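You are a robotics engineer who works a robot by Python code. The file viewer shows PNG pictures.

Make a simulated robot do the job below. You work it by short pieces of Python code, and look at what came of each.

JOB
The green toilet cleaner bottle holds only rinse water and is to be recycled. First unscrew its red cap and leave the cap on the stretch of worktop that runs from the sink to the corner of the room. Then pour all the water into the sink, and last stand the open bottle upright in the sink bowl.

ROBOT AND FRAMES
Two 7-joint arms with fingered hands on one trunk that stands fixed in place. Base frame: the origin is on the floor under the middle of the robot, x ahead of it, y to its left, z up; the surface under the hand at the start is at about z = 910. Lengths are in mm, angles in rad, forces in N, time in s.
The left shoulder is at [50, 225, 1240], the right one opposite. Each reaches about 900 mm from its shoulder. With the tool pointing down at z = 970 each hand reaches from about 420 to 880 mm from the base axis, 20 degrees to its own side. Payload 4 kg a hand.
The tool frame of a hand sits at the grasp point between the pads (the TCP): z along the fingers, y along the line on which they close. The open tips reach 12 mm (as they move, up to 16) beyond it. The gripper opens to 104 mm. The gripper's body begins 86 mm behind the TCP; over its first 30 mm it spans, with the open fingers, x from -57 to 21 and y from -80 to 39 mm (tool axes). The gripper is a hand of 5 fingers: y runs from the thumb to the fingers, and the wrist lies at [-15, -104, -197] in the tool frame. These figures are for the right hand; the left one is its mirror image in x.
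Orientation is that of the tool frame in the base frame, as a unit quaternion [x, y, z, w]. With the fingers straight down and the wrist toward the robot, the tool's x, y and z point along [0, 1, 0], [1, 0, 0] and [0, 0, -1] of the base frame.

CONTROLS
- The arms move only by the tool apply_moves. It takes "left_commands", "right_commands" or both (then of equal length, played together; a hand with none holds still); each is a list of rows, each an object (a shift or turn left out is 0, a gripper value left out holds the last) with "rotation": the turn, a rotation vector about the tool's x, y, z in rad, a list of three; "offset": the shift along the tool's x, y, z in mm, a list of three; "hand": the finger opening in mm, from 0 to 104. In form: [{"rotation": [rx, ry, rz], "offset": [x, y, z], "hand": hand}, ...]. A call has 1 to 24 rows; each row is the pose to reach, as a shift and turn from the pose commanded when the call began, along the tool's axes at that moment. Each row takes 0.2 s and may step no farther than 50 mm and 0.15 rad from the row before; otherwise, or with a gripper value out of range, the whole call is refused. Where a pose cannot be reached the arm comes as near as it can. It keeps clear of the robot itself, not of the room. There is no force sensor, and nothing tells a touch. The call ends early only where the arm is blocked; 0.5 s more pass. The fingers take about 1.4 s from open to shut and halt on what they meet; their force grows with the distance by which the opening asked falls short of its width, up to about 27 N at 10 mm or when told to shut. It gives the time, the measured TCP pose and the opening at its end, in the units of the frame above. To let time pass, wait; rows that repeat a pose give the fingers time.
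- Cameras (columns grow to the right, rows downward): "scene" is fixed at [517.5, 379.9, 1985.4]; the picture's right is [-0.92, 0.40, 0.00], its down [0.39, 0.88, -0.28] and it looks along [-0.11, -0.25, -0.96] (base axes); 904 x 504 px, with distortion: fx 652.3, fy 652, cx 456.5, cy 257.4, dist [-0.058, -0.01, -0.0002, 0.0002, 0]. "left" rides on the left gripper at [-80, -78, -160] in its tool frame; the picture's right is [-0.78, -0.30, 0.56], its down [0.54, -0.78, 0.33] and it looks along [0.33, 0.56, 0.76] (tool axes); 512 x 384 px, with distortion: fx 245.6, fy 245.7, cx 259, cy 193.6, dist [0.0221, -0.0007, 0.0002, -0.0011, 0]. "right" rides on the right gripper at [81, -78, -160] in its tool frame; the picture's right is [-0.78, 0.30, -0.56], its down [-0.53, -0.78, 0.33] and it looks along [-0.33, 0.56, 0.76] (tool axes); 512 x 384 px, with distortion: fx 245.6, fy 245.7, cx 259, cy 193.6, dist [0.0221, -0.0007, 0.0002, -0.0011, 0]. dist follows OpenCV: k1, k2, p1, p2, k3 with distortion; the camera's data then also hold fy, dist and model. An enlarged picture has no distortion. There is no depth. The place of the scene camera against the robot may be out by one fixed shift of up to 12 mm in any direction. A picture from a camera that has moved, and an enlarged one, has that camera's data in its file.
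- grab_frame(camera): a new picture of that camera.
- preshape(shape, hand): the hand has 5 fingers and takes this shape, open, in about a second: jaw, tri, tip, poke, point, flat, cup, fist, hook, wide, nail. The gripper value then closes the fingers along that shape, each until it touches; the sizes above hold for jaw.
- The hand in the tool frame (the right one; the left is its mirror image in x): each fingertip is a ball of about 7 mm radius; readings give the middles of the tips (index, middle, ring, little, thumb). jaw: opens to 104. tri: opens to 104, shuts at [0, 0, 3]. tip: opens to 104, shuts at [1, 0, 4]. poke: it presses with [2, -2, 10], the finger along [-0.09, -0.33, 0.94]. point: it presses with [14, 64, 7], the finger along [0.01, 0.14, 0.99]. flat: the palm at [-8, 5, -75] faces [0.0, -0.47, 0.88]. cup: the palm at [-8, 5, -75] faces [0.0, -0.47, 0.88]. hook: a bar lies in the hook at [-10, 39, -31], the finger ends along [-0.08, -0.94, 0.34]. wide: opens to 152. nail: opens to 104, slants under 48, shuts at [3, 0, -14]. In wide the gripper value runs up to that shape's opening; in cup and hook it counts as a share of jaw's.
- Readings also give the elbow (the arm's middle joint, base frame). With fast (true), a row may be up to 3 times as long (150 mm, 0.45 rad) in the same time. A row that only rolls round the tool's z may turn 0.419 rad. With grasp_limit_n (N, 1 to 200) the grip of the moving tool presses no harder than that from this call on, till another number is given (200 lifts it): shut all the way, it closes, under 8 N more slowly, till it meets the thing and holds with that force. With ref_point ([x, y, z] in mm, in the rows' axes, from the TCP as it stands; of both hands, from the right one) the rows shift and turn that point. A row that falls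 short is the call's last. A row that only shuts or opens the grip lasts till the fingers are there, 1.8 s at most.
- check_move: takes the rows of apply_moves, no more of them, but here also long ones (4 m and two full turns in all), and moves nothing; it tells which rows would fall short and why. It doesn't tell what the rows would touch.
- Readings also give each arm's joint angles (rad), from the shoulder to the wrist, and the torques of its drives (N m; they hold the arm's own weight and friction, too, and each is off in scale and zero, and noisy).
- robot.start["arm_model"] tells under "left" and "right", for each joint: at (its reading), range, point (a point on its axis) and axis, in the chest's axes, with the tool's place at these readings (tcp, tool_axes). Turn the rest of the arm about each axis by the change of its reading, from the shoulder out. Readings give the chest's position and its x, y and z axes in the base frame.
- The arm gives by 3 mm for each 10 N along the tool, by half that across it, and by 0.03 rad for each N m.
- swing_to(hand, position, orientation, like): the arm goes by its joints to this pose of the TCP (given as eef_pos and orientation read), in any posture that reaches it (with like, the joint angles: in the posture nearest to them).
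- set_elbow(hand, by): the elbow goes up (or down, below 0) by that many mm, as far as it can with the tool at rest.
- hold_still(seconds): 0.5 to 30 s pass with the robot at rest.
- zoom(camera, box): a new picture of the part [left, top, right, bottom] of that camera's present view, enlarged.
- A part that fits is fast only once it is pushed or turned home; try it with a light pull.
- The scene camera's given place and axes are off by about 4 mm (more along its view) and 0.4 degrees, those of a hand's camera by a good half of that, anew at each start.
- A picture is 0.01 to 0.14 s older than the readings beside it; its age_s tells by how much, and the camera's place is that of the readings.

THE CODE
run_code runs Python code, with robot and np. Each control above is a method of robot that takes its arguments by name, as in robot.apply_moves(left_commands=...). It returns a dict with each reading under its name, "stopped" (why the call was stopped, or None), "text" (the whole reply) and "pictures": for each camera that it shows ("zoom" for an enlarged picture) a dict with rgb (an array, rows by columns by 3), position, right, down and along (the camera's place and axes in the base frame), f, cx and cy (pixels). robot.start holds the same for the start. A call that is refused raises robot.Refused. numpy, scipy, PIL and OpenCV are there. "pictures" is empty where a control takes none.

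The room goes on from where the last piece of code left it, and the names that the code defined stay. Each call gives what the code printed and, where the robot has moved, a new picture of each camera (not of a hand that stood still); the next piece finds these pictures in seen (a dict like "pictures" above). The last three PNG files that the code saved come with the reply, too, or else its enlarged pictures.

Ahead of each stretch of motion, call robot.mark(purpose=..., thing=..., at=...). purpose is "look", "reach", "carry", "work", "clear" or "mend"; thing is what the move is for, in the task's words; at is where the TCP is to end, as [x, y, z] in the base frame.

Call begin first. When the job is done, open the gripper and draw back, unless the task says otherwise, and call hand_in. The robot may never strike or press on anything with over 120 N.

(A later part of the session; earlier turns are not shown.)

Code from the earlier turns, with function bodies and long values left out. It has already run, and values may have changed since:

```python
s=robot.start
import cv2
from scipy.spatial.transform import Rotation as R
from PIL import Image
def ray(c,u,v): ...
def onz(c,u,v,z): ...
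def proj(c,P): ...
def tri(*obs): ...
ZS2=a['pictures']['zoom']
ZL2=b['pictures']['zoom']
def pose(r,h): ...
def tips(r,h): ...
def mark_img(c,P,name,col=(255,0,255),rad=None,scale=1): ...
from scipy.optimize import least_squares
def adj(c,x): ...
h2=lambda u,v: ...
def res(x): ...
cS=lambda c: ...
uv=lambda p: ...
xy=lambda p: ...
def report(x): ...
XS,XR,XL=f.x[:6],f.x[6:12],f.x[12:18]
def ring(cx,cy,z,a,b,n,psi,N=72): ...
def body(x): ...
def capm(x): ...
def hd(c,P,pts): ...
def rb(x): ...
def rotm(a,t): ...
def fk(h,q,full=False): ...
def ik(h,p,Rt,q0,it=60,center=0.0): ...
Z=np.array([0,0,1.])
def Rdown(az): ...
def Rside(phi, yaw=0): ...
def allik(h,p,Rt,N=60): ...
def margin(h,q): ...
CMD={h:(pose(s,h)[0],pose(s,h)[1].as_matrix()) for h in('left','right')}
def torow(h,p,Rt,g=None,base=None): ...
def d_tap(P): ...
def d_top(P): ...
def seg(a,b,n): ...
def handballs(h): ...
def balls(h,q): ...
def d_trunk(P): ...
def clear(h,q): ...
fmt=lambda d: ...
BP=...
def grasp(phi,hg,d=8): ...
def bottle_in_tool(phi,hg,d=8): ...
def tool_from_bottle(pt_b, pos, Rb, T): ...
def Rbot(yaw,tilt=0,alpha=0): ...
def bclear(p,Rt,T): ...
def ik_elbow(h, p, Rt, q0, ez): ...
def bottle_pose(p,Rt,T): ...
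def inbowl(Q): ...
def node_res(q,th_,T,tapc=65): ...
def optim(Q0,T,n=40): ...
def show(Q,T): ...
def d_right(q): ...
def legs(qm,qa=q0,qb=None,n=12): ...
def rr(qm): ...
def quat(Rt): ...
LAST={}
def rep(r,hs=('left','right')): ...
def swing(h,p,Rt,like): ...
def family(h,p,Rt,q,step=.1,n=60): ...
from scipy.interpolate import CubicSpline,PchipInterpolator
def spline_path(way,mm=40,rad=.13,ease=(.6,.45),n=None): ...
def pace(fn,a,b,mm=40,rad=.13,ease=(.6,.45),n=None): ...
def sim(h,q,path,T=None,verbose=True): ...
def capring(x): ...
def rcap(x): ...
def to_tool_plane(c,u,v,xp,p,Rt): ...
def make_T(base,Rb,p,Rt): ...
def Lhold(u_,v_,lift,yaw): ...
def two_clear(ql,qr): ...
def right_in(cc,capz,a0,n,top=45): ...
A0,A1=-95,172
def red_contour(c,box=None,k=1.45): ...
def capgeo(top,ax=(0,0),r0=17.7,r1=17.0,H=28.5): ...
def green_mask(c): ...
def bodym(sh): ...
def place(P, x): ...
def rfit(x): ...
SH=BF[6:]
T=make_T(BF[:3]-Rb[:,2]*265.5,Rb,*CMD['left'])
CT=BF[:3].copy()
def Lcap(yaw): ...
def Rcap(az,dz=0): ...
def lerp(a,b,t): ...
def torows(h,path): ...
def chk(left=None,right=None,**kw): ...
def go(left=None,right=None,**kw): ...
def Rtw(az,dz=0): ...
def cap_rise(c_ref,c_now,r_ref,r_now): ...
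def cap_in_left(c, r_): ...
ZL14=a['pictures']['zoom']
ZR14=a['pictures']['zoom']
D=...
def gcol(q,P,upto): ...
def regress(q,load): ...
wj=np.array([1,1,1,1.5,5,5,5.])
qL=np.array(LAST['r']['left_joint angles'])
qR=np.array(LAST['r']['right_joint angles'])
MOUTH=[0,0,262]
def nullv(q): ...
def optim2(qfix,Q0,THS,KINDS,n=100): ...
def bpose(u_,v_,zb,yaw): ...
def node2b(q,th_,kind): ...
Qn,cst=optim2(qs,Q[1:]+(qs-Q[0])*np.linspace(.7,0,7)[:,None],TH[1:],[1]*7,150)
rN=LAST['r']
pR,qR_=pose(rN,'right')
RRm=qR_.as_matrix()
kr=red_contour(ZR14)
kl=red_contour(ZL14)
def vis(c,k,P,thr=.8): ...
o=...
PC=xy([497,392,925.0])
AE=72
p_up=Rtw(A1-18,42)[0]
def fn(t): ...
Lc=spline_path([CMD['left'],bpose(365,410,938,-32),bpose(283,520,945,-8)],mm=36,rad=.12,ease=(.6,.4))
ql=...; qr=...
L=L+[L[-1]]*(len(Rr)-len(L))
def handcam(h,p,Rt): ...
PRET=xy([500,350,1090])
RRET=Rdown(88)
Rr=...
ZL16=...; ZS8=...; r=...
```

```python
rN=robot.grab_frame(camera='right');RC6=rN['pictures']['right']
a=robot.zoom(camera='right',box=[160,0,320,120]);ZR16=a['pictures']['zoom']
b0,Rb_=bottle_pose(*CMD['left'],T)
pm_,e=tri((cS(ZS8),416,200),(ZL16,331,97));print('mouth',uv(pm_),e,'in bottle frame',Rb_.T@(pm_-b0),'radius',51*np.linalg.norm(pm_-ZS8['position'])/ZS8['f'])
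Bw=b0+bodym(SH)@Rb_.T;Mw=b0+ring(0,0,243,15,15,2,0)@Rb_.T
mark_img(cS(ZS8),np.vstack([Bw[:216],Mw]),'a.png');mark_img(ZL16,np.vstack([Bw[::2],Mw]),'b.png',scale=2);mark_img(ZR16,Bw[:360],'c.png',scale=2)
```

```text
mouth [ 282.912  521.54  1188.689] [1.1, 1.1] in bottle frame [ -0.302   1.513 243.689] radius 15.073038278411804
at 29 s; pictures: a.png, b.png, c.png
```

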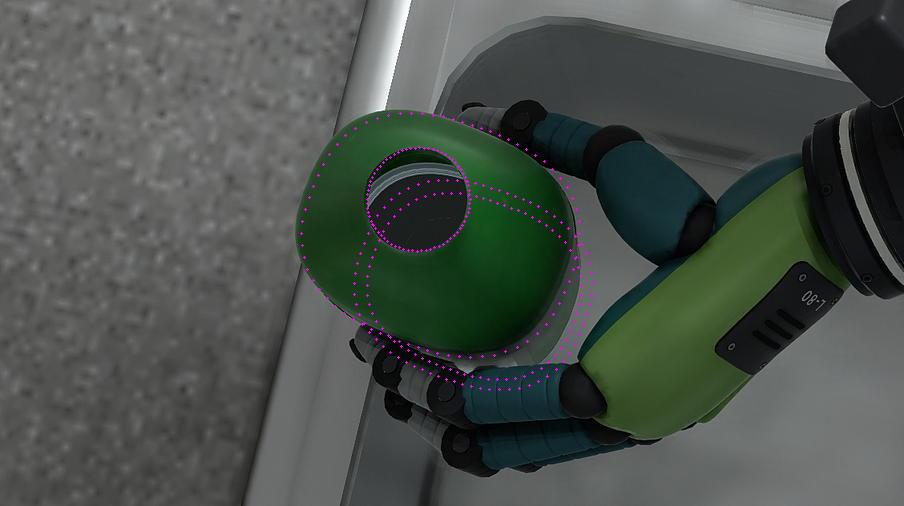

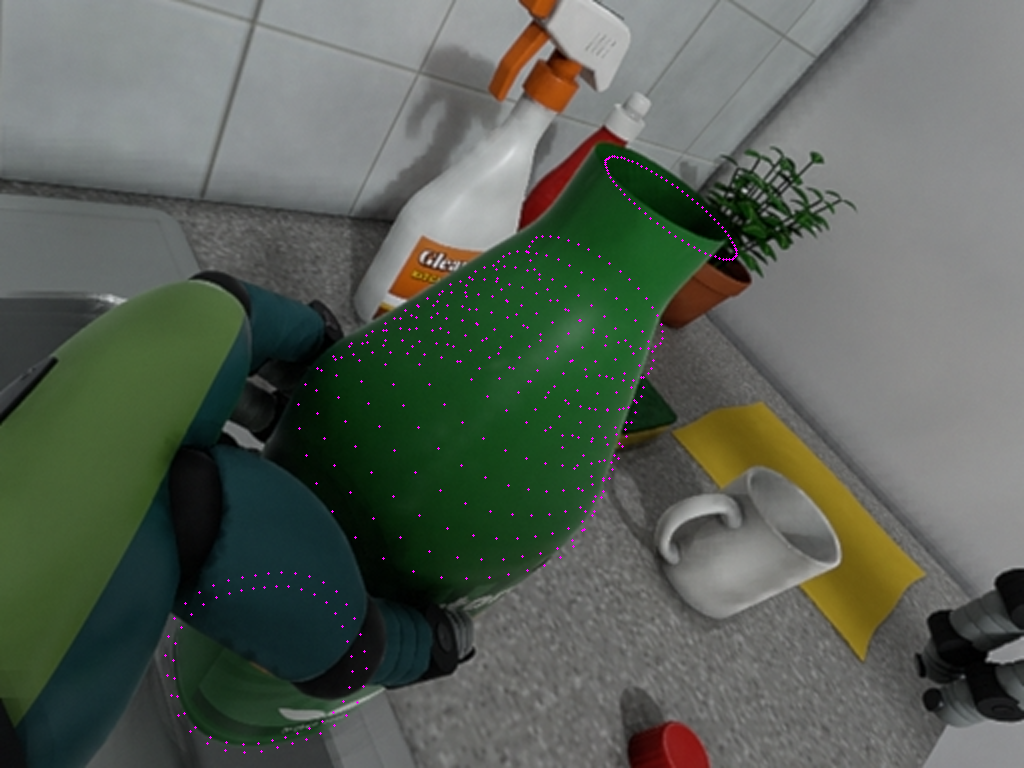

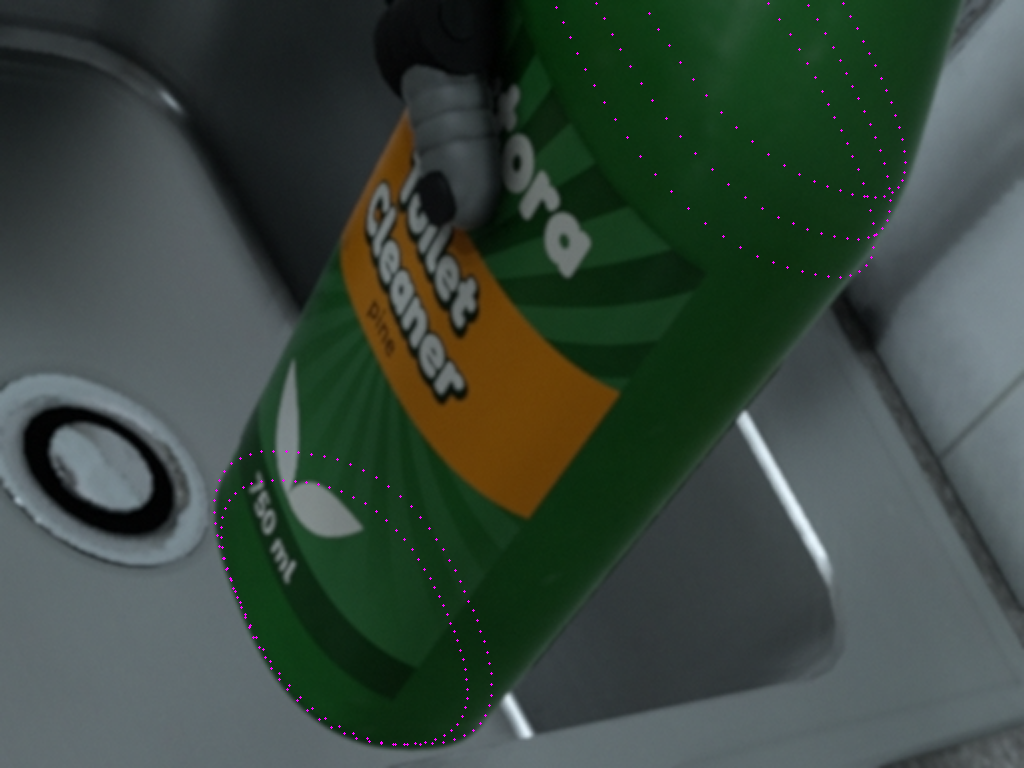

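```python
MOUTH=[0,0,243.7]
BP=np.vstack([ring(0,0,zz,44.3,35.7,2.6,0,12) for zz in(0,50,100,160)]+[ring(0,0,200,28,24,2.2,0,8),ring(0,0,243.7,15.5,15.5,2,0,6)])
qL=np.array(LAST['r']['left_joint angles'])
THP=[30,55,75,95,115,135,158]
def node2c(q,th_,kind):
    p,Rt=fk('left',q);b0,Rb=bottle_pose(p,Rt,T);m=uv(b0+Rb@MOUTH)
    return np.r_[node2b(q,th_,kind),(m[:2]-[205,555])/25*(th_>=75),(m[2]-925)/20*(th_>=90)]
node2=node2c
Qp,cst=optim2(qL,Qn,THP,[1]*7,200);print(cst);show(Qp,T)
Qall=np.vstack([qL,Qp]);spq=CubicSpline([0]+THP,Qall,bc_type='natural')
dp0=CMD['left'][0]-fk('left',qL)[0];dR0=CMD['left'][1]@fk('left',qL)[1].T
def pour(th_):
    p,Rt=fk('left',spq(th_));k=max(0,1-th_/30)
    return p+dp0*k,R.from_rotvec(R.from_matrix(dR0).as_rotvec()*k).as_matrix()@Rt
def info(w):
    b0,Rb=bottle_pose(w[0],w[1],T);ax=uv(Rb[:,2]);return 'tilt %.0f al %.0f mouth %s'%(np.degrees(np.arccos(ax[2])),np.degrees(np.arctan2(ax[1],ax[0])),uv(b0+Rb@MOUTH).round())
q=qL.copy();prev=CMD['left']
for th_ in np.r_[np.arange(6,158,6),158]:
    w=pour(th_);q,ep,er=ik('left',*w,q)
    print(th_,info(w),q.round(2),'el',uv(fk('left',q,True)[2][3]).round(),list(fmt(dict(clear('left',q),**bclear(*w,T))).values()),'step %.0f %.3f'%(np.linalg.norm(w[0]-prev[0]),np.linalg.norm(R.from_matrix(w[1]@prev[1].T).as_rotvec())));prev=w
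qEnd=q.copy()
```

```text
6.672080896162921
[ 0.29  1.35 -0.77  2.19  0.14 -1.24  2.39] tilt 30 al 0 mouth [ 216.  610. 1022.] wr [  62.  472. 1068.] el [-254.  510. 1156.] [80, 106, 123, 254, 138, 51]
[ 0.27  1.34 -0.87  2.17  0.05 -1.41  2.06] tilt 54 al -12 mouth [189. 599. 948.] wr [  50.  464. 1035.] el [-256.  509. 1153.] [106, 95, 90, 245, 161, 34]
[ 0.31  1.32 -0.95  2.19 -0.04 -1.45  1.67] tilt 75 al -26 mouth [186. 559. 906.] wr [  51.  448. 1026.] el [-251.  509. 1147.] [106, 60, 76, 229, 154, 63]
[ 0.41  1.31 -0.99  2.21 -0.15 -1.45  1.25] tilt 95 al -41 mouth [195. 552. 912.] wr [  66.  447. 1045.] el [-241.  514. 1146.] [69, 48, 93, 231, 83, 35]
[ 0.52  1.26 -1.03  2.23 -0.27 -1.42  0.81] tilt 114 al -57 mouth [207. 539. 922.] wr [  88.  434. 1063.] el [-223.  520. 1137.] [87, 40, 108, 224, 67, 79]
[ 0.61  1.23 -1.1   2.2  -0.4  -1.28  0.45] tilt 135 al -76 mouth [215. 555. 929.] wr [ 101.  439. 1066.] el [-211.  525. 1136.] [99, 40, 111, 232, 68, 87]
[ 0.65  1.2  -1.21  2.19 -0.66 -1.17  0.04] tilt 157 al -121 mouth [210. 569. 931.] wr [ 102.  424. 1044.] el [-201.  526. 1129.] [100, 41, 87, 219, 115, 90]
6 tilt 6 al 2 mouth [ 275.  545. 1149.] [ 0.38  1.3  -0.66  2.29  0.19 -0.97  2.47] el [-241.  515. 1150.] [83, 107, 177, 241, 153, 20] step 50 0.141
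12 tilt 12 al 3 mouth [ 262.  568. 1112.] [ 0.35  1.32 -0.69  2.26  0.18 -1.04  2.46] el [-245.  514. 1152.] [77, 102, 164, 245, 140, 49] step 49 0.138
18 tilt 18 al 2 mouth [ 247.  587. 1077.] [ 0.33  1.33 -0.72  2.24  0.17 -1.12  2.45] el [-249.  512. 1153.] [72, 100, 148, 249, 135, 72] step 45 0.131
24 tilt 24 al 1 mouth [ 231.  601. 1047.] [ 0.3   1.34 -0.75  2.21  0.16 -1.18  2.42] el [-252.  511. 1155.] [74, 113, 135, 252, 135, 69] step 40 0.123
30 tilt 30 al -0 mouth [ 216.  610. 1022.] [ 0.29  1.35 -0.77  2.19  0.14 -1.24  2.39] el [-254.  510. 1156.] [80, 106, 123, 254, 138, 51] step 34 0.114
36 tilt 36 al -3 mouth [ 205.  614. 1001.] [ 0.28  1.35 -0.8   2.18  0.12 -1.3   2.33] el [-256.  510. 1157.] [87, 98, 114, 254, 142, 40] step 27 0.109
42 tilt 42 al -5 mouth [197. 614. 983.] [ 0.28  1.35 -0.83  2.17  0.1  -1.34  2.26] el [-256.  509. 1156.] [93, 95, 106, 253, 150, 34] step 20 0.109
48 tilt 48 al -9 mouth [192. 609. 966.] [ 0.28  1.35 -0.85  2.17  0.08 -1.38  2.18] el [-256.  509. 1155.] [99, 94, 98, 250, 159, 33] step 15 0.112
54 tilt 54 al -12 mouth [190. 600. 950.] [ 0.28  1.34 -0.88  2.17  0.06 -1.4   2.08] el [-256.  509. 1154.] [105, 95, 91, 246, 161, 34] step 11 0.118
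60 tilt 60 al -16 mouth [188. 589. 935.] [ 0.29  1.34 -0.9   2.17  0.03 -1.42  1.97] el [-255.  509. 1152.] [111, 90, 84, 240, 164, 37] step 10 0.125
66 tilt 66 al -20 mouth [187. 575. 920.] [ 0.3   1.33 -0.93  2.18  0.01 -1.44  1.86] el [-253.  509. 1150.] [113, 81, 79, 234, 166, 44] step 7 0.130
72 tilt 72 al -25 mouth [186. 564. 910.] [ 0.31  1.33 -0.95  2.18 -0.02 -1.44  1.74] el [-251.  509. 1148.] [109, 66, 76, 230, 160, 55] step 3 0.132
78 tilt 78 al -29 mouth [187. 556. 905.] [ 0.33  1.32 -0.97  2.19 -0.05 -1.45  1.61] el [-249.  510. 1147.] [101, 56, 77, 229, 147, 66] step 7 0.130
84 tilt 84 al -34 mouth [189. 554. 905.] [ 0.36  1.32 -0.98  2.19 -0.08 -1.45  1.49] el [-247.  512. 1148.] [89, 51, 81, 229, 123, 54] step 14 0.130
90 tilt 90 al -38 mouth [192. 553. 908.] [ 0.4   1.32 -0.99  2.2  -0.12 -1.45  1.36] el [-244.  513. 1148.] [76, 49, 88, 231, 98, 42] step 18 0.130
96 tilt 96 al -43 mouth [195. 551. 912.] [ 0.43  1.31 -1.    2.21 -0.15 -1.46  1.23] el [-240.  515. 1147.] [68, 47, 94, 230, 81, 34] step 19 0.131
102 tilt 102 al -47 mouth [199. 547. 916.] [ 0.46  1.29 -1.02  2.22 -0.19 -1.46  1.09] el [-235.  517. 1144.] [68, 45, 99, 228, 69, 38] step 19 0.132
108 tilt 108 al -52 mouth [203. 542. 919.] [ 0.5   1.28 -1.03  2.23 -0.22 -1.45  0.96] el [-229.  519. 1141.] [74, 42, 103, 225, 63, 53] step 19 0.132
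114 tilt 114 al -57 mouth [207. 539. 922.] [ 0.53  1.26 -1.05  2.23 -0.26 -1.43  0.83] el [-223.  520. 1139.] [85, 41, 107, 224, 66, 75] step 20 0.131
120 tilt 120 al -62 mouth [210. 540. 925.] [ 0.56  1.25 -1.07  2.23 -0.29 -1.4   0.72] el [-218.  522. 1138.] [93, 40, 110, 225, 60, 92] step 19 0.130
126 tilt 126 al -67 mouth [213. 545. 927.] [ 0.59  1.24 -1.09  2.22 -0.33 -1.35  0.61] el [-215.  524. 1138.] [101, 40, 112, 229, 58, 89] step 19 0.131
132 tilt 132 al -73 mouth [215. 551. 929.] [ 0.62  1.24 -1.11  2.21 -0.38 -1.3   0.5 ] el [-211.  525. 1138.] [101, 40, 112, 231, 64, 87] step 17 0.135
138 tilt 138 al -80 mouth [215. 557. 929.] [ 0.64  1.23 -1.13  2.2  -0.43 -1.26  0.4 ] el [-208.  526. 1138.] [98, 40, 110, 232, 73, 87] step 15 0.140
144 tilt 145 al -88 mouth [214. 562. 929.] [ 0.65  1.22 -1.16  2.19 -0.49 -1.23  0.3 ] el [-206.  527. 1137.] [97, 39, 105, 230, 82, 88] step 13 0.146
150 tilt 151 al -99 mouth [212. 565. 929.] [ 0.66  1.22 -1.19  2.19 -0.56 -1.2   0.19] el [-203.  527. 1135.] [98, 39, 98, 226, 94, 90] step 14 0.149
156 tilt 156 al -115 mouth [210. 568. 930.] [ 0.67  1.21 -1.23  2.19 -0.63 -1.18  0.09] el [-200.  527. 1132.] [99, 40, 90, 221, 110, 90] step 15 0.151
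158 tilt 158 al -121 mouth [210. 569. 931.] [ 0.67  1.2  -1.24  2.19 -0.66 -1.17  0.05] el [-199.  527. 1132.] [100, 41, 87, 219, 115, 90] step 5 0.051
at 29 s; pictures: none, as the robot has not moved
```

```python
THP=[30,55,75,95,115,135,153,170]
Qp2,cst=optim2(qL,np.vstack([Qp[:6],Qp[5]+(Qp[6]-Qp[5])*.8,Qp[6]+(Qp[6]-Qp[5])*.5]),THP,[1]*8,200);print(cst);show(Qp2,T)
spq=CubicSpline([0]+THP,np.vstack([qL,Qp2]),bc_type='natural')
def pour(th_):
    p,Rt=fk('left',spq(th_));k=max(0,1-th_/30)
    return p+dp0*k+Z*np.interp(th_,[0,3,6,10,16,24],[0,13,20,18,8,0]),R.from_rotvec(R.from_matrix(dR0).as_rotvec()*k).as_matrix()@Rt
ths1=[3,8,13.5,19,25,31,37.5,44,50.5,57,63,69,74,78.5,82.5,86,89,92,95,98,101,104,107,110]
ths2=[113,117,121,126,131,136,141,146,151,156,160,164,167.5,170]
q=qL.copy();prev=CMD['left']
for th_ in ths1+ths2:
    w=pour(th_);q,ep,er=ik('left',*w,q)
    print(th_,info(w),q.round(2),'el',uv(fk('left',q,True)[2][3]).round(),list(fmt(dict(clear('left',q),**bclear(*w,T))).values()),'step %.0f %.3f'%(np.linalg.norm(w[0]-prev[0]),np.linalg.norm(R.from_matrix(w[1]@prev[1].T).as_rotvec())));prev=w
r=chk(left=[pour(t) for t in (ths1+ths2)[1::2]])
```

```text
7.642734148880784
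[ 0.29  1.35 -0.77  2.19  0.15 -1.25  2.39] tilt 30 al 0 mouth [ 216.  611. 1022.] wr [  62.  472. 1069.] el [-254.  511. 1156.] [80, 106, 124, 254, 137, 52]
[ 0.28  1.34 -0.87  2.17  0.07 -1.42  2.06] tilt 54 al -11 mouth [189. 599. 948.] wr [  51.  464. 1037.] el [-255.  509. 1153.] [106, 96, 91, 245, 162, 34]
[ 0.32  1.32 -0.95  2.19 -0.02 -1.46  1.67] tilt 75 al -26 mouth [186. 559. 906.] wr [  52.  448. 1028.] el [-250.  510. 1146.] [106, 61, 77, 229, 157, 63]
[ 0.42  1.3  -0.99  2.21 -0.13 -1.47  1.24] tilt 95 al -41 mouth [194. 551. 912.] wr [  68.  446. 1047.] el [-240.  515. 1146.] [69, 49, 94, 230, 85, 37]
[ 0.53  1.26 -1.04  2.23 -0.26 -1.42  0.8 ] tilt 114 al -57 mouth [207. 539. 922.] wr [  88.  434. 1064.] el [-223.  520. 1138.] [87, 41, 108, 224, 67, 79]
[ 0.61  1.24 -1.1   2.21 -0.41 -1.26  0.45] tilt 135 al -76 mouth [214. 554. 929.] wr [  98.  440. 1066.] el [-214.  524. 1139.] [99, 40, 112, 232, 68, 88]
[ 0.61  1.24 -1.17  2.19 -0.67 -1.17  0.28] tilt 153 al -95 mouth [209. 570. 929.] wr [  91.  436. 1044.] el [-214.  524. 1137.] [94, 40, 89, 227, 84, 92]
[ 0.57  1.22 -1.26  2.17 -1.03 -1.16  0.17] tilt 169 al -137 mouth [210. 568. 935.] wr [  79.  418. 1008.] el [-212.  520. 1126.] [97, 41, 50, 206, 109, 92]
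3 tilt 3 al 3 mouth [ 280.  533. 1182.] [ 0.43  1.31 -0.64  2.32  0.24 -0.94  2.45] el [-238.  518. 1154.] [85, 129, 181, 239, 161, 22] step 17 0.071
8 tilt 8 al 3 mouth [ 271.  553. 1156.] [ 0.42  1.33 -0.66  2.3   0.25 -1.02  2.44] el [-243.  517. 1158.] [70, 119, 186, 243, 142, 33] step 37 0.117
13.5 tilt 14 al 3 mouth [ 259.  573. 1115.] [ 0.37  1.34 -0.69  2.27  0.22 -1.08  2.44] el [-247.  515. 1158.] [68, 109, 172, 247, 131, 58] step 49 0.125
19 tilt 19 al 3 mouth [ 244.  590. 1077.] [ 0.34  1.34 -0.72  2.24  0.19 -1.14  2.44] el [-250.  513. 1157.] [68, 104, 152, 250, 131, 77] step 46 0.119
25 tilt 25 al 2 mouth [ 228.  603. 1043.] [ 0.31  1.34 -0.76  2.21  0.16 -1.2   2.42] el [-252.  511. 1156.] [74, 116, 134, 253, 135, 66] step 43 0.121
31 tilt 31 al 0 mouth [ 214.  612. 1018.] [ 0.3   1.35 -0.78  2.19  0.15 -1.26  2.38] el [-254.  511. 1157.] [81, 104, 123, 254, 138, 50] step 33 0.113
37.5 tilt 37 al -2 mouth [203. 615. 996.] [ 0.29  1.35 -0.81  2.18  0.13 -1.31  2.32] el [-255.  510. 1157.] [88, 97, 113, 254, 143, 39] step 27 0.118
44 tilt 44 al -6 mouth [195. 613. 977.] [ 0.29  1.35 -0.84  2.17  0.11 -1.36  2.24] el [-256.  510. 1156.] [95, 94, 104, 252, 152, 34] step 20 0.118
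50.5 tilt 50 al -9 mouth [191. 607. 960.] [ 0.29  1.35 -0.87  2.17  0.09 -1.4   2.14] el [-255.  510. 1155.] [101, 95, 97, 248, 161, 33] step 15 0.123
57 tilt 57 al -13 mouth [188. 596. 942.] [ 0.29  1.34 -0.9   2.17  0.06 -1.42  2.03] el [-254.  509. 1153.] [108, 94, 89, 243, 163, 35] step 12 0.131
63 tilt 63 al -17 mouth [187. 583. 927.] [ 0.3   1.33 -0.92  2.18  0.04 -1.44  1.92] el [-253.  509. 1150.] [114, 88, 83, 237, 167, 40] step 9 0.128
69 tilt 69 al -21 mouth [186. 570. 914.] [ 0.31  1.33 -0.95  2.18  0.01 -1.45  1.8 ] el [-251.  510. 1148.] [112, 74, 78, 232, 166, 48] step 5 0.132
74 tilt 74 al -25 mouth [186. 561. 907.] [ 0.33  1.32 -0.97  2.19 -0.01 -1.46  1.7 ] el [-250.  510. 1147.] [108, 63, 77, 229, 159, 60] step 2 0.110
78.5 tilt 78 al -29 mouth [186. 556. 904.] [ 0.35  1.32 -0.98  2.19 -0.03 -1.46  1.6 ] el [-248.  511. 1147.] [100, 56, 78, 228, 149, 68] step 7 0.098
82.5 tilt 82 al -32 mouth [188. 554. 904.] [ 0.37  1.32 -0.99  2.2  -0.06 -1.46  1.52] el [-246.  512. 1147.] [92, 53, 81, 229, 133, 59] step 9 0.087
86 tilt 86 al -35 mouth [189. 553. 906.] [ 0.39  1.32 -0.99  2.2  -0.08 -1.47  1.44] el [-245.  513. 1148.] [84, 51, 85, 230, 117, 52] step 10 0.077
89 tilt 89 al -37 mouth [191. 553. 907.] [ 0.4   1.31 -1.    2.2  -0.09 -1.47  1.38] el [-243.  514. 1148.] [78, 50, 88, 230, 105, 46] step 9 0.066
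92 tilt 92 al -39 mouth [192. 552. 910.] [ 0.42  1.31 -1.    2.2  -0.11 -1.47  1.31] el [-241.  515. 1148.] [73, 50, 91, 231, 94, 41] step 10 0.066
95 tilt 95 al -41 mouth [194. 551. 912.] [ 0.44  1.31 -1.01  2.21 -0.13 -1.47  1.24] el [-239.  516. 1147.] [69, 49, 94, 230, 85, 37] step 10 0.066
98 tilt 98 al -44 mouth [196. 550. 914.] [ 0.45  1.3  -1.02  2.21 -0.15 -1.47  1.18] el [-237.  516. 1146.] [67, 48, 97, 230, 78, 34] step 10 0.066
101 tilt 101 al -46 mouth [198. 547. 915.] [ 0.47  1.29 -1.02  2.22 -0.17 -1.47  1.11] el [-234.  517. 1145.] [67, 46, 100, 229, 72, 37] step 10 0.067
104 tilt 104 al -48 mouth [200. 545. 917.] [ 0.49  1.29 -1.03  2.22 -0.19 -1.46  1.04] el [-232.  518. 1144.] [69, 45, 102, 227, 68, 44] step 10 0.067
107 tilt 107 al -51 mouth [202. 542. 919.] [ 0.5   1.28 -1.04  2.23 -0.21 -1.46  0.98] el [-229.  519. 1142.] [73, 44, 104, 226, 64, 50] step 10 0.067
110 tilt 110 al -53 mouth [204. 540. 920.] [ 0.52  1.27 -1.05  2.23 -0.23 -1.45  0.91] el [-226.  520. 1141.] [78, 42, 106, 225, 63, 60] step 10 0.067
113 tilt 113 al -56 mouth [206. 539. 921.] [ 0.54  1.27 -1.06  2.23 -0.24 -1.44  0.85] el [-224.  521. 1140.] [84, 42, 107, 224, 65, 71] step 10 0.067
117 tilt 117 al -60 mouth [208. 539. 923.] [ 0.56  1.26 -1.07  2.23 -0.27 -1.41  0.77] el [-220.  522. 1140.] [89, 41, 109, 224, 63, 87] step 13 0.091
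121 tilt 121 al -63 mouth [210. 540. 925.] [ 0.58  1.25 -1.08  2.23 -0.29 -1.38  0.69] el [-218.  523. 1140.] [95, 40, 111, 226, 60, 92] step 13 0.091
126 tilt 126 al -68 mouth [212. 544. 927.] [ 0.6   1.25 -1.1   2.22 -0.33 -1.34  0.6 ] el [-215.  524. 1140.] [101, 40, 113, 228, 59, 90] step 16 0.114
131 tilt 131 al -73 mouth [214. 549. 928.] [ 0.62  1.25 -1.11  2.21 -0.37 -1.29  0.52] el [-213.  525. 1141.] [102, 40, 113, 231, 63, 88] step 14 0.112
136 tilt 136 al -78 mouth [214. 555. 929.] [ 0.63  1.25 -1.13  2.2  -0.42 -1.25  0.45] el [-212.  526. 1142.] [98, 40, 111, 233, 70, 88] step 12 0.108
141 tilt 141 al -83 mouth [213. 561. 929.] [ 0.64  1.25 -1.15  2.2  -0.47 -1.22  0.39] el [-212.  526. 1142.] [95, 40, 107, 233, 75, 89] step 9 0.104
146 tilt 146 al -88 mouth [211. 565. 929.] [ 0.64  1.25 -1.17  2.19 -0.55 -1.2   0.34] el [-213.  526. 1142.] [94, 40, 101, 232, 78, 90] step 8 0.102
151 tilt 151 al -93 mouth [209. 569. 929.] [ 0.64  1.25 -1.19  2.19 -0.63 -1.18  0.3 ] el [-213.  525. 1141.] [94, 40, 93, 228, 82, 92] step 8 0.102
156 tilt 156 al -99 mouth [209. 571. 929.] [ 0.63  1.24 -1.22  2.18 -0.72 -1.17  0.27] el [-213.  525. 1138.] [93, 40, 83, 224, 88, 92] step 9 0.104
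160 tilt 160 al -106 mouth [208. 572. 930.] [ 0.62  1.24 -1.24  2.18 -0.81 -1.17  0.24] el [-212.  524. 1136.] [92, 40, 74, 219, 93, 93] step 9 0.085
164 tilt 164 al -114 mouth [209. 572. 931.] [ 0.61  1.23 -1.26  2.18 -0.89 -1.17  0.21] el [-212.  523. 1133.] [93, 41, 64, 214, 98, 92] step 11 0.087
167.5 tilt 168 al -126 mouth [209. 570. 933.] [ 0.6   1.22 -1.28  2.17 -0.97 -1.17  0.19] el [-211.  522. 1130.] [95, 41, 56, 209, 104, 92] step 11 0.076
170 tilt 170 al -137 mouth [210. 568. 935.] [ 0.59  1.22 -1.29  2.17 -1.03 -1.17  0.18] el [-211.  522. 1128.] [97, 41, 50, 206, 109, 92] step 8 0.055
every row is in reach
at 29 s; pictures: scene
```

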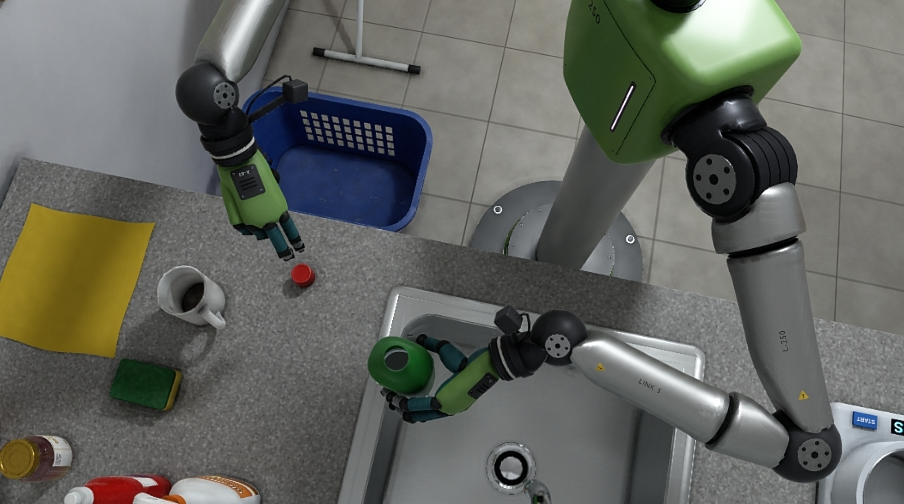

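```python
ths1=[3,8,13,18.5,24.5,31,37.5,44,50.5,57,63,69,74,78.5,82.5,86,89,92,95,98]
robot.mark(purpose='work',thing='pour the water from the bottle into the sink',at=[float(x) for x in pour(170)[0]])
r=go(left=[pour(t) for t in ths1])
print(r['left_fingertips'])
a=robot.zoom(camera='scene',box=[370,330,640,504]);ZS9=a['pictures']['zoom']
a=robot.zoom(camera='right',box=[90,0,300,160]);ZR17=a['pictures']['zoom']
```

```text
t 34.0 stopped None
left pos [459.1 444.6 930.7] uv [114.9 628.7 930.7] err [0.1 0.4 1. ] [ 0.002 -0.002  0.001] grip 56.0 q [0.435, 1.297, -0.993, 2.213, -0.155, -1.47, 1.168] elbow uv [-239.  512. 1146.] tau [8.44, 12.22, 7.49, 2.68, -1.28, -0.56, 0.18]
TEXT: ["left joints allow a turn about the tool's z of: [4.712, -3.665]"]
[[-5.9, 37.3, 3.8], [11.1, 37.8, 3.5], [27.9, 36.5, -0.1], [41.6, 33.7, -12.2], [0.3, -39.7, 3.0]]
at 34 s; pictures: scene, left, 103_zoom.png, 104_zoom.png
```

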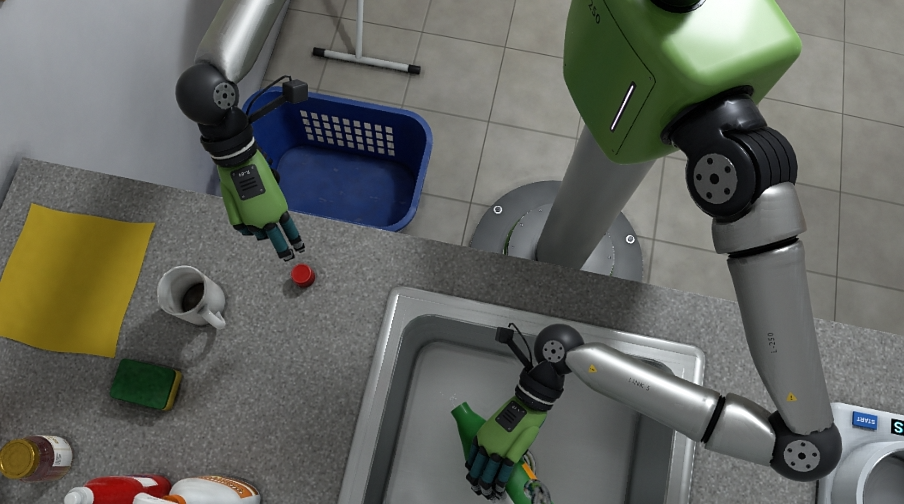

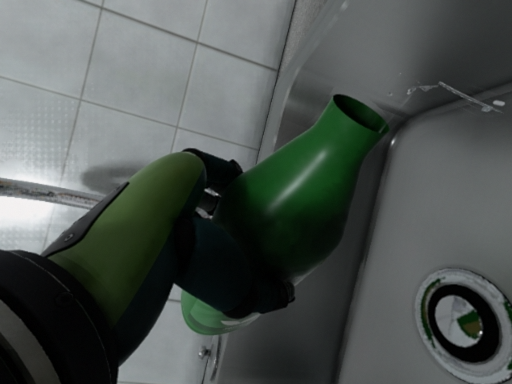

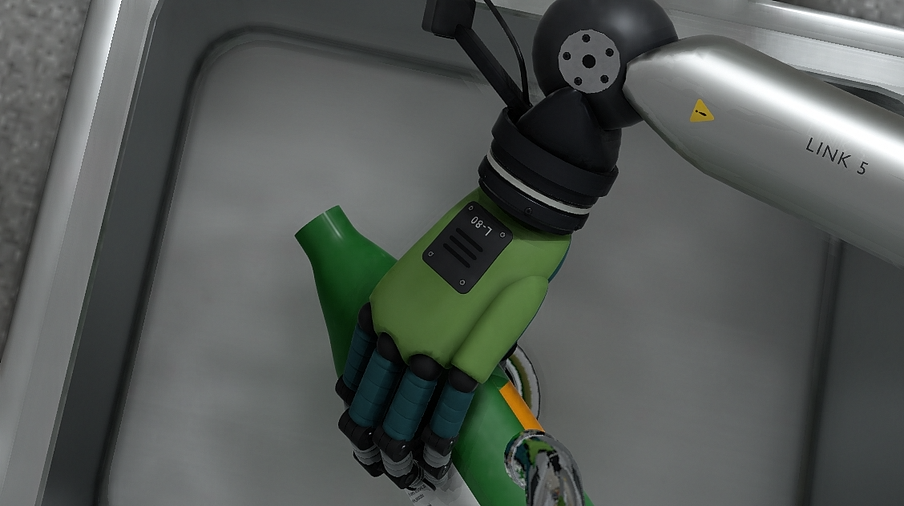

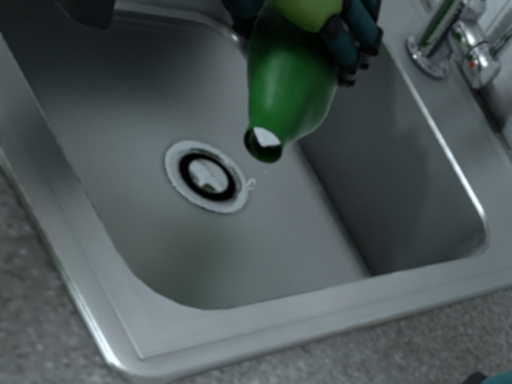

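```python
ths2=[100,102.5,105,107.5,110,112.5,115,118,121,124.5,128.5,133,138,143,148,153,158,162,165.5,168.5,170]
r=go(left=[pour(t) for t in ths2])
print(r['left_fingertips'])
a=robot.zoom(camera='left',box=[300,20,512,200]);ZL18=a['pictures']['zoom']
a=robot.zoom(camera='right',box=[90,0,300,160]);ZR18=a['pictures']['zoom']
```

```text
t 40.6 stopped None
left pos [ 522.1  341.4 1046.3] uv [ 226.2  581.4 1046.3] err [-0.2 -0.7 -0.2] [-0.002  0.     0.001] grip 56.1 q [0.565, 1.216, -1.26, 2.173, -1.03, -1.166, 0.169] elbow uv [-214.  520. 1126.] tau [9.66, 10.09, 6.97, 3.37, -0.73, -0.75, 0.1]
TEXT: ["left joints allow a turn about the tool's z of: [1.571, -3.142]"]
[[-5.9, 37.3, 3.8], [11.1, 37.8, 3.5], [27.0, 35.2, 0.6], [41.6, 33.7, -12.2], [0.3, -39.7, 3.0]]
at 41 s; pictures: scene, left, 107_zoom.png, 108_zoom.png
```

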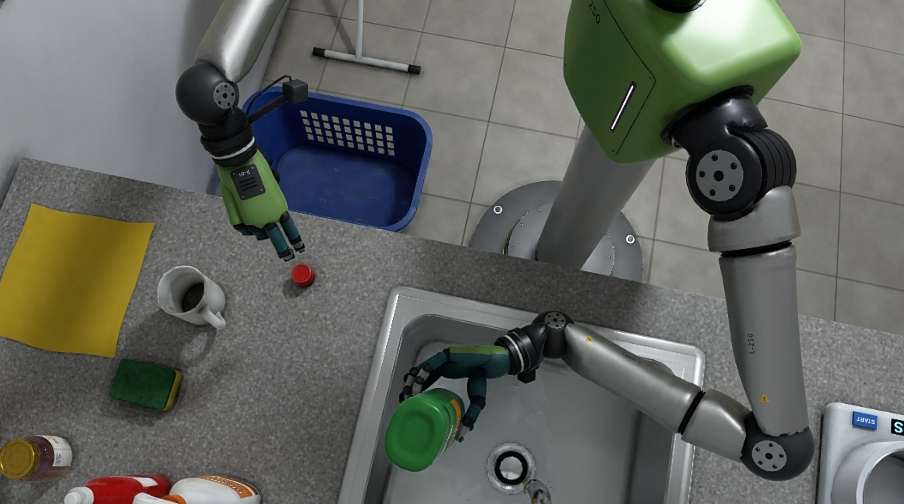

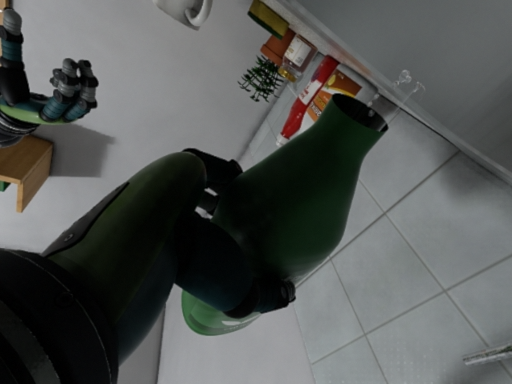

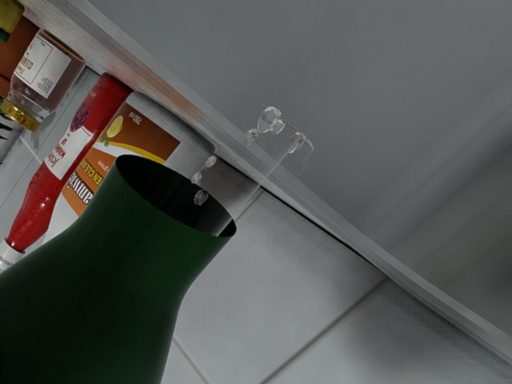

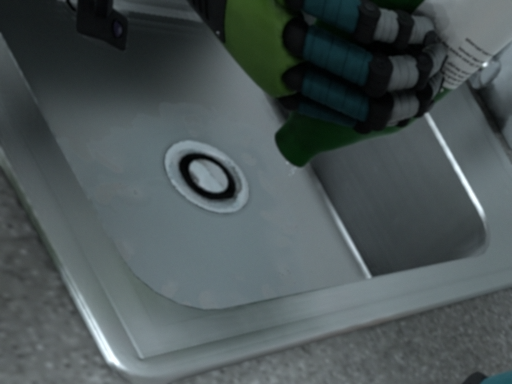

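```python
ims=[]
for i in range(2):
    r=robot.hold_still(seconds=1.5);print(r['time_s'],r['left_joint torques'])
    a=robot.zoom(camera='left',box=[300,20,512,200]);ims.append(a['pictures']['zoom']['rgb'])
Image.fromarray(np.hstack(ims)).save('a.png')
a=robot.zoom(camera='scene',box=[330,270,720,504]);Image.fromarray(a['pictures']['zoom']['rgb']).save('b.png')
```

```text
42.1 [8.76, 10.46, 7.16, 3.07, -0.69, -0.75, 0.19]
43.6 [8.78, 9.86, 6.35, 3.41, -0.83, -0.67, 0.12]
at 44 s; pictures: scene, a.png, b.png
```

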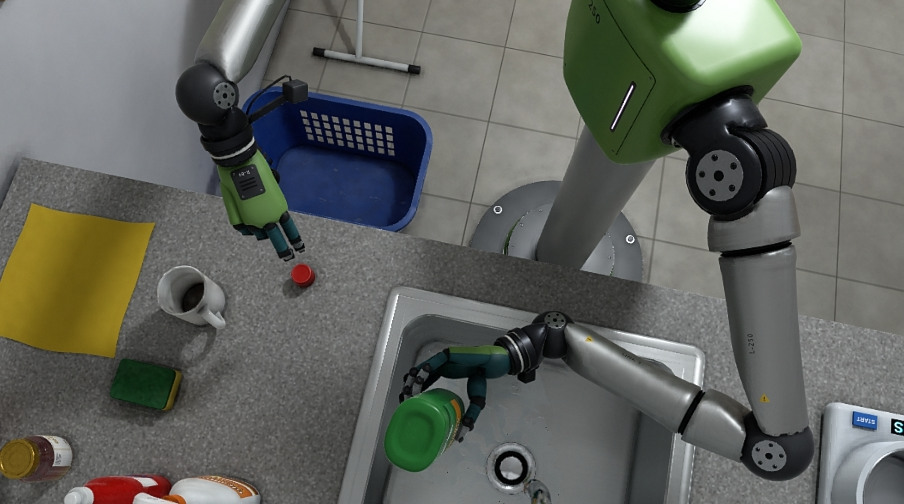

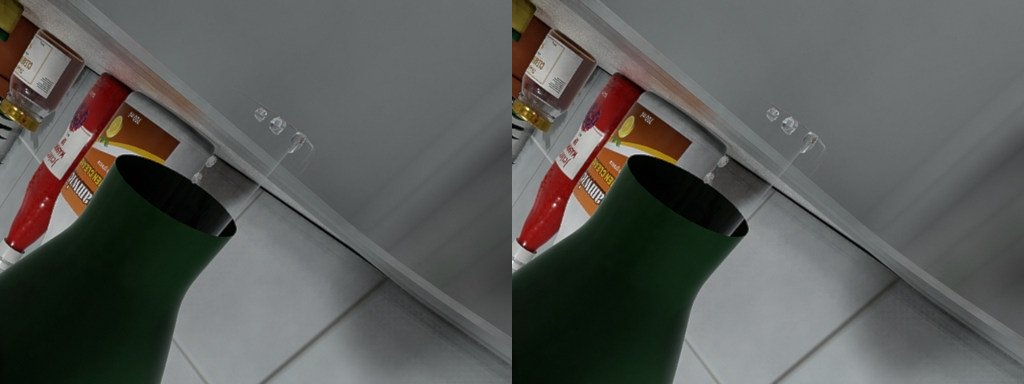

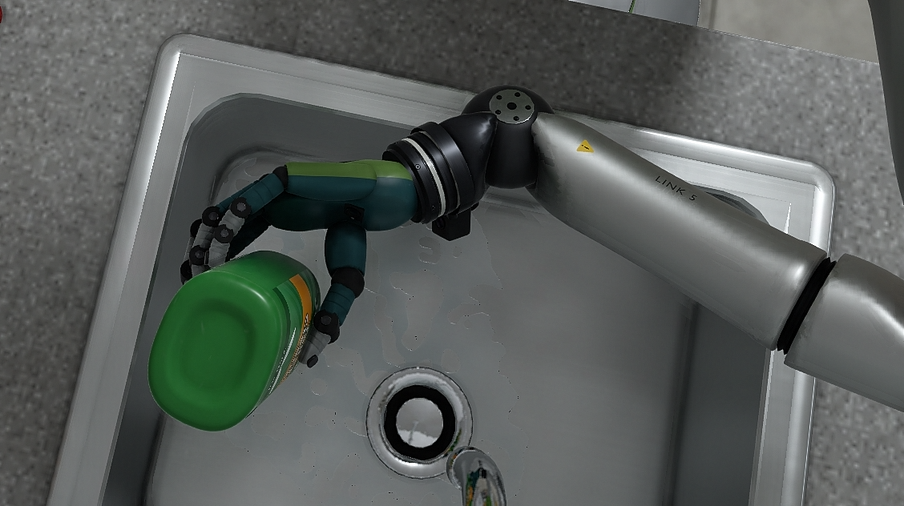

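```python
ims=[]
for i in range(2):
    r=robot.hold_still(seconds=1.5);print(r['time_s'],r['left_joint torques'])
    a=robot.zoom(camera='left',box=[325,50,455,150]);ims.append(a['pictures']['zoom']['rgb'])
Image.fromarray(np.hstack(ims)).save('a.png')
a=robot.zoom(camera='right',box=[150,30,270,120]);Image.fromarray(cv2.resize(a['pictures']['zoom']['rgb'],None,fx=1.6,fy=1.6)).save('c.png')
a=robot.zoom(camera='scene',box=[330,270,720,504]);Image.fromarray(a['pictures']['zoom']['rgb']).save('b.png')
```

```text
45.1 [8.83, 10.28, 6.45, 3.1, -0.79, -0.64, 0.12]
46.6 [8.74, 10.12, 6.64, 3.0, -0.83, -0.65, 0.16]
at 47 s; pictures: scene, a.png, c.png, b.png
```

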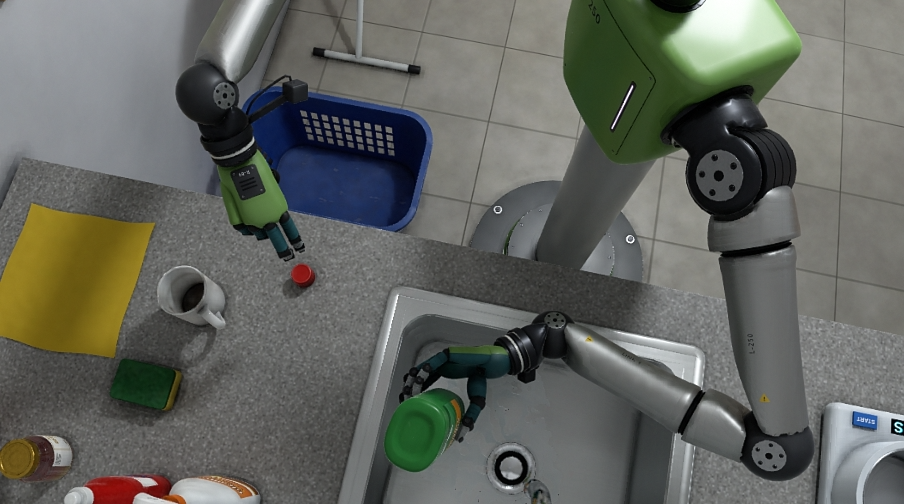

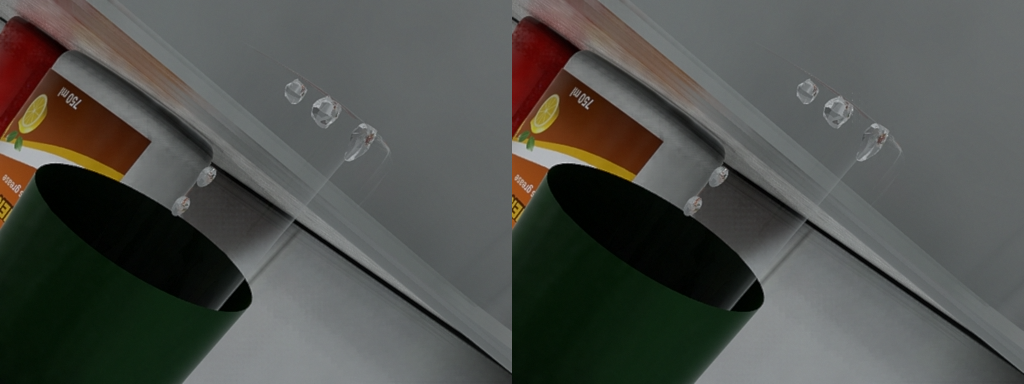

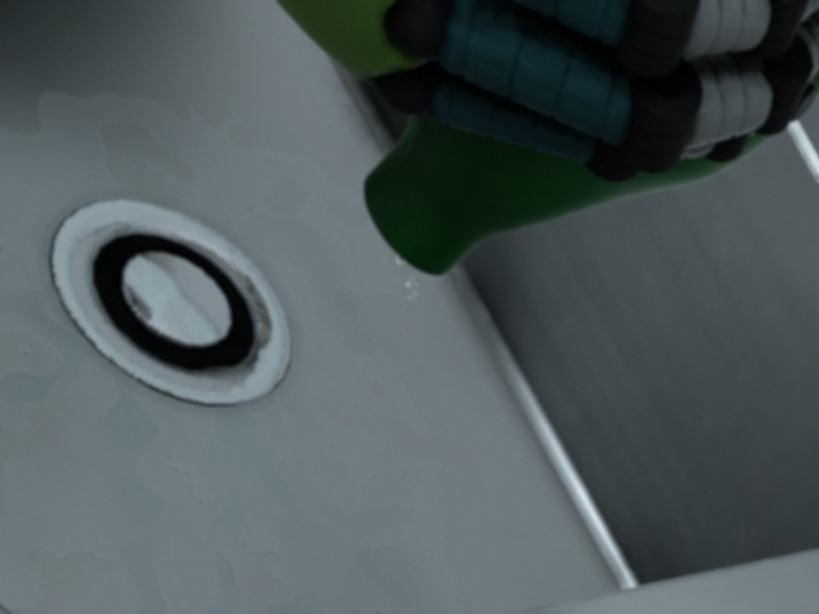

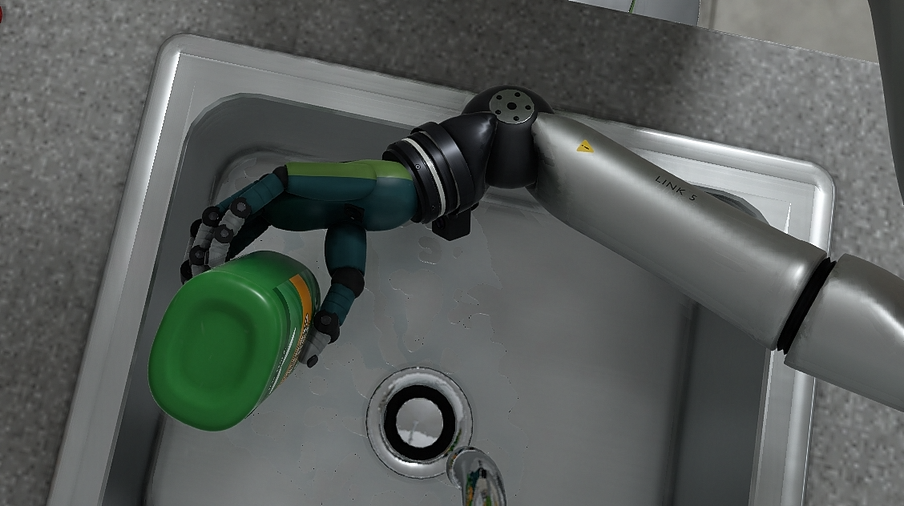

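```python
qE=np.array(r['left_joint angles'])
D2=D+[([0.414,1.286,-0.634,2.323,0.188,-0.885,2.47],[8.91,11.43,8.15,1.97,-0.9,0.63,0.2],1)]
E=[(qE,t) for t in([8.76,10.46,7.16,3.07,-0.69,-0.75,0.19],[8.78,9.86,6.35,3.41,-0.83,-0.67,0.12],[8.83,10.28,6.45,3.1,-0.79,-0.64,0.12],[8.74,10.12,6.64,3.0,-0.83,-0.65,0.16])]
def reg2(q,l1,l2):
    q=np.array(q);p,Rt,pts,axs=fk('left',q,True);b0,Rb_=bottle_pose(p,Rt,T)
    return np.stack([gcol(q,pts[3],3),gcol(q,pts[5],4),gcol(q,pts[5],7),gcol(q,p+Rt@[15,0,-80],7),l1*gcol(q,b0+Rb_@[0,0,50],7),l2*gcol(q,b0+Rb_@[0,0,130],7)],1)
A=np.vstack([reg2(q,l,0)*wj[:,None] for q,t,l in D2]+[reg2(q,0,1)*wj[:,None]*.5 for q,t in E]);b=np.concatenate([np.array(t)*wj for q,t,l in D2]+[np.array(t)*wj*.5 for q,t in E])
print('masses',np.linalg.lstsq(A,b,rcond=None)[0])
# drain: dark ring's outer edge in three cameras
def dark_ring(c,u,v,rad):
    gimg=cv2.GaussianBlur(c['rgb'].astype(np.float32).mean(2),(0,0),.8);yy,xx=np.mgrid[:gimg.shape[0],:gimg.shape[1]]
    m=((gimg<35)&(np.hypot(xx-u,yy-v)<rad)).astype(np.uint8)
    cs,_=cv2.findContours(m,cv2.RETR_EXTERNAL,cv2.CHAIN_APPROX_NONE);k=max(cs,key=cv2.contourArea);return cv2.fitEllipse(cv2.convexHull(k))
e1_=dark_ring(ZS2,402,428,40);e2_=dark_ring(ZL2,408,309,30);e3_=dark_ring(ZR16,49,235,42);print(e1_,e2_,e3_)
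p,e=tri((cS(ZS2),*e1_[0]),(adj(ZL2,XL),*e2_[0]),(ZR16,*e3_[0]));print('dark ring',uv(p),e)
p,e=tri((cS(ZS2),402,428),(adj(ZL2,XL),408,309),(ZR18,206.5,177));print('outer ring',uv(p),e)
a=robot.zoom(camera='scene',box=[440,420,590,504]);ZS10=a['pictures']['zoom']
a=robot.zoom(camera='right',box=[130,40,216,105]);ZR19=a['pictures']['zoom']
Image.fromarray(ZS10['rgb']).save('a.png');Image.fromarray(cv2.resize(ZR19['rgb'],None,fx=2,fy=2,interpolation=cv2.INTER_CUBIC)).save('b.png')
```

```text
masses [  3.266  26.837 -25.513   0.645   0.225   0.046]
((401.26104736328125, 427.8024597167969), (65.61648559570312, 68.92369079589844), 162.13104248046875) ((407.0545349121094, 308.93048095703125), (45.5012092590332, 53.51888656616211), 116.36160278320312) ((48.8894157409668, 235.249267578125), (51.246612548828125, 84.49864959716797), 125.04783630371094)
dark ring [ 82.549 622.465 743.791] [1.8, 1.2, 2.2]
outer ring [ 82.55  622.118 743.356] [1.3, 0.8, 2.1]
at 47 s; pictures: a.png, b.png
```

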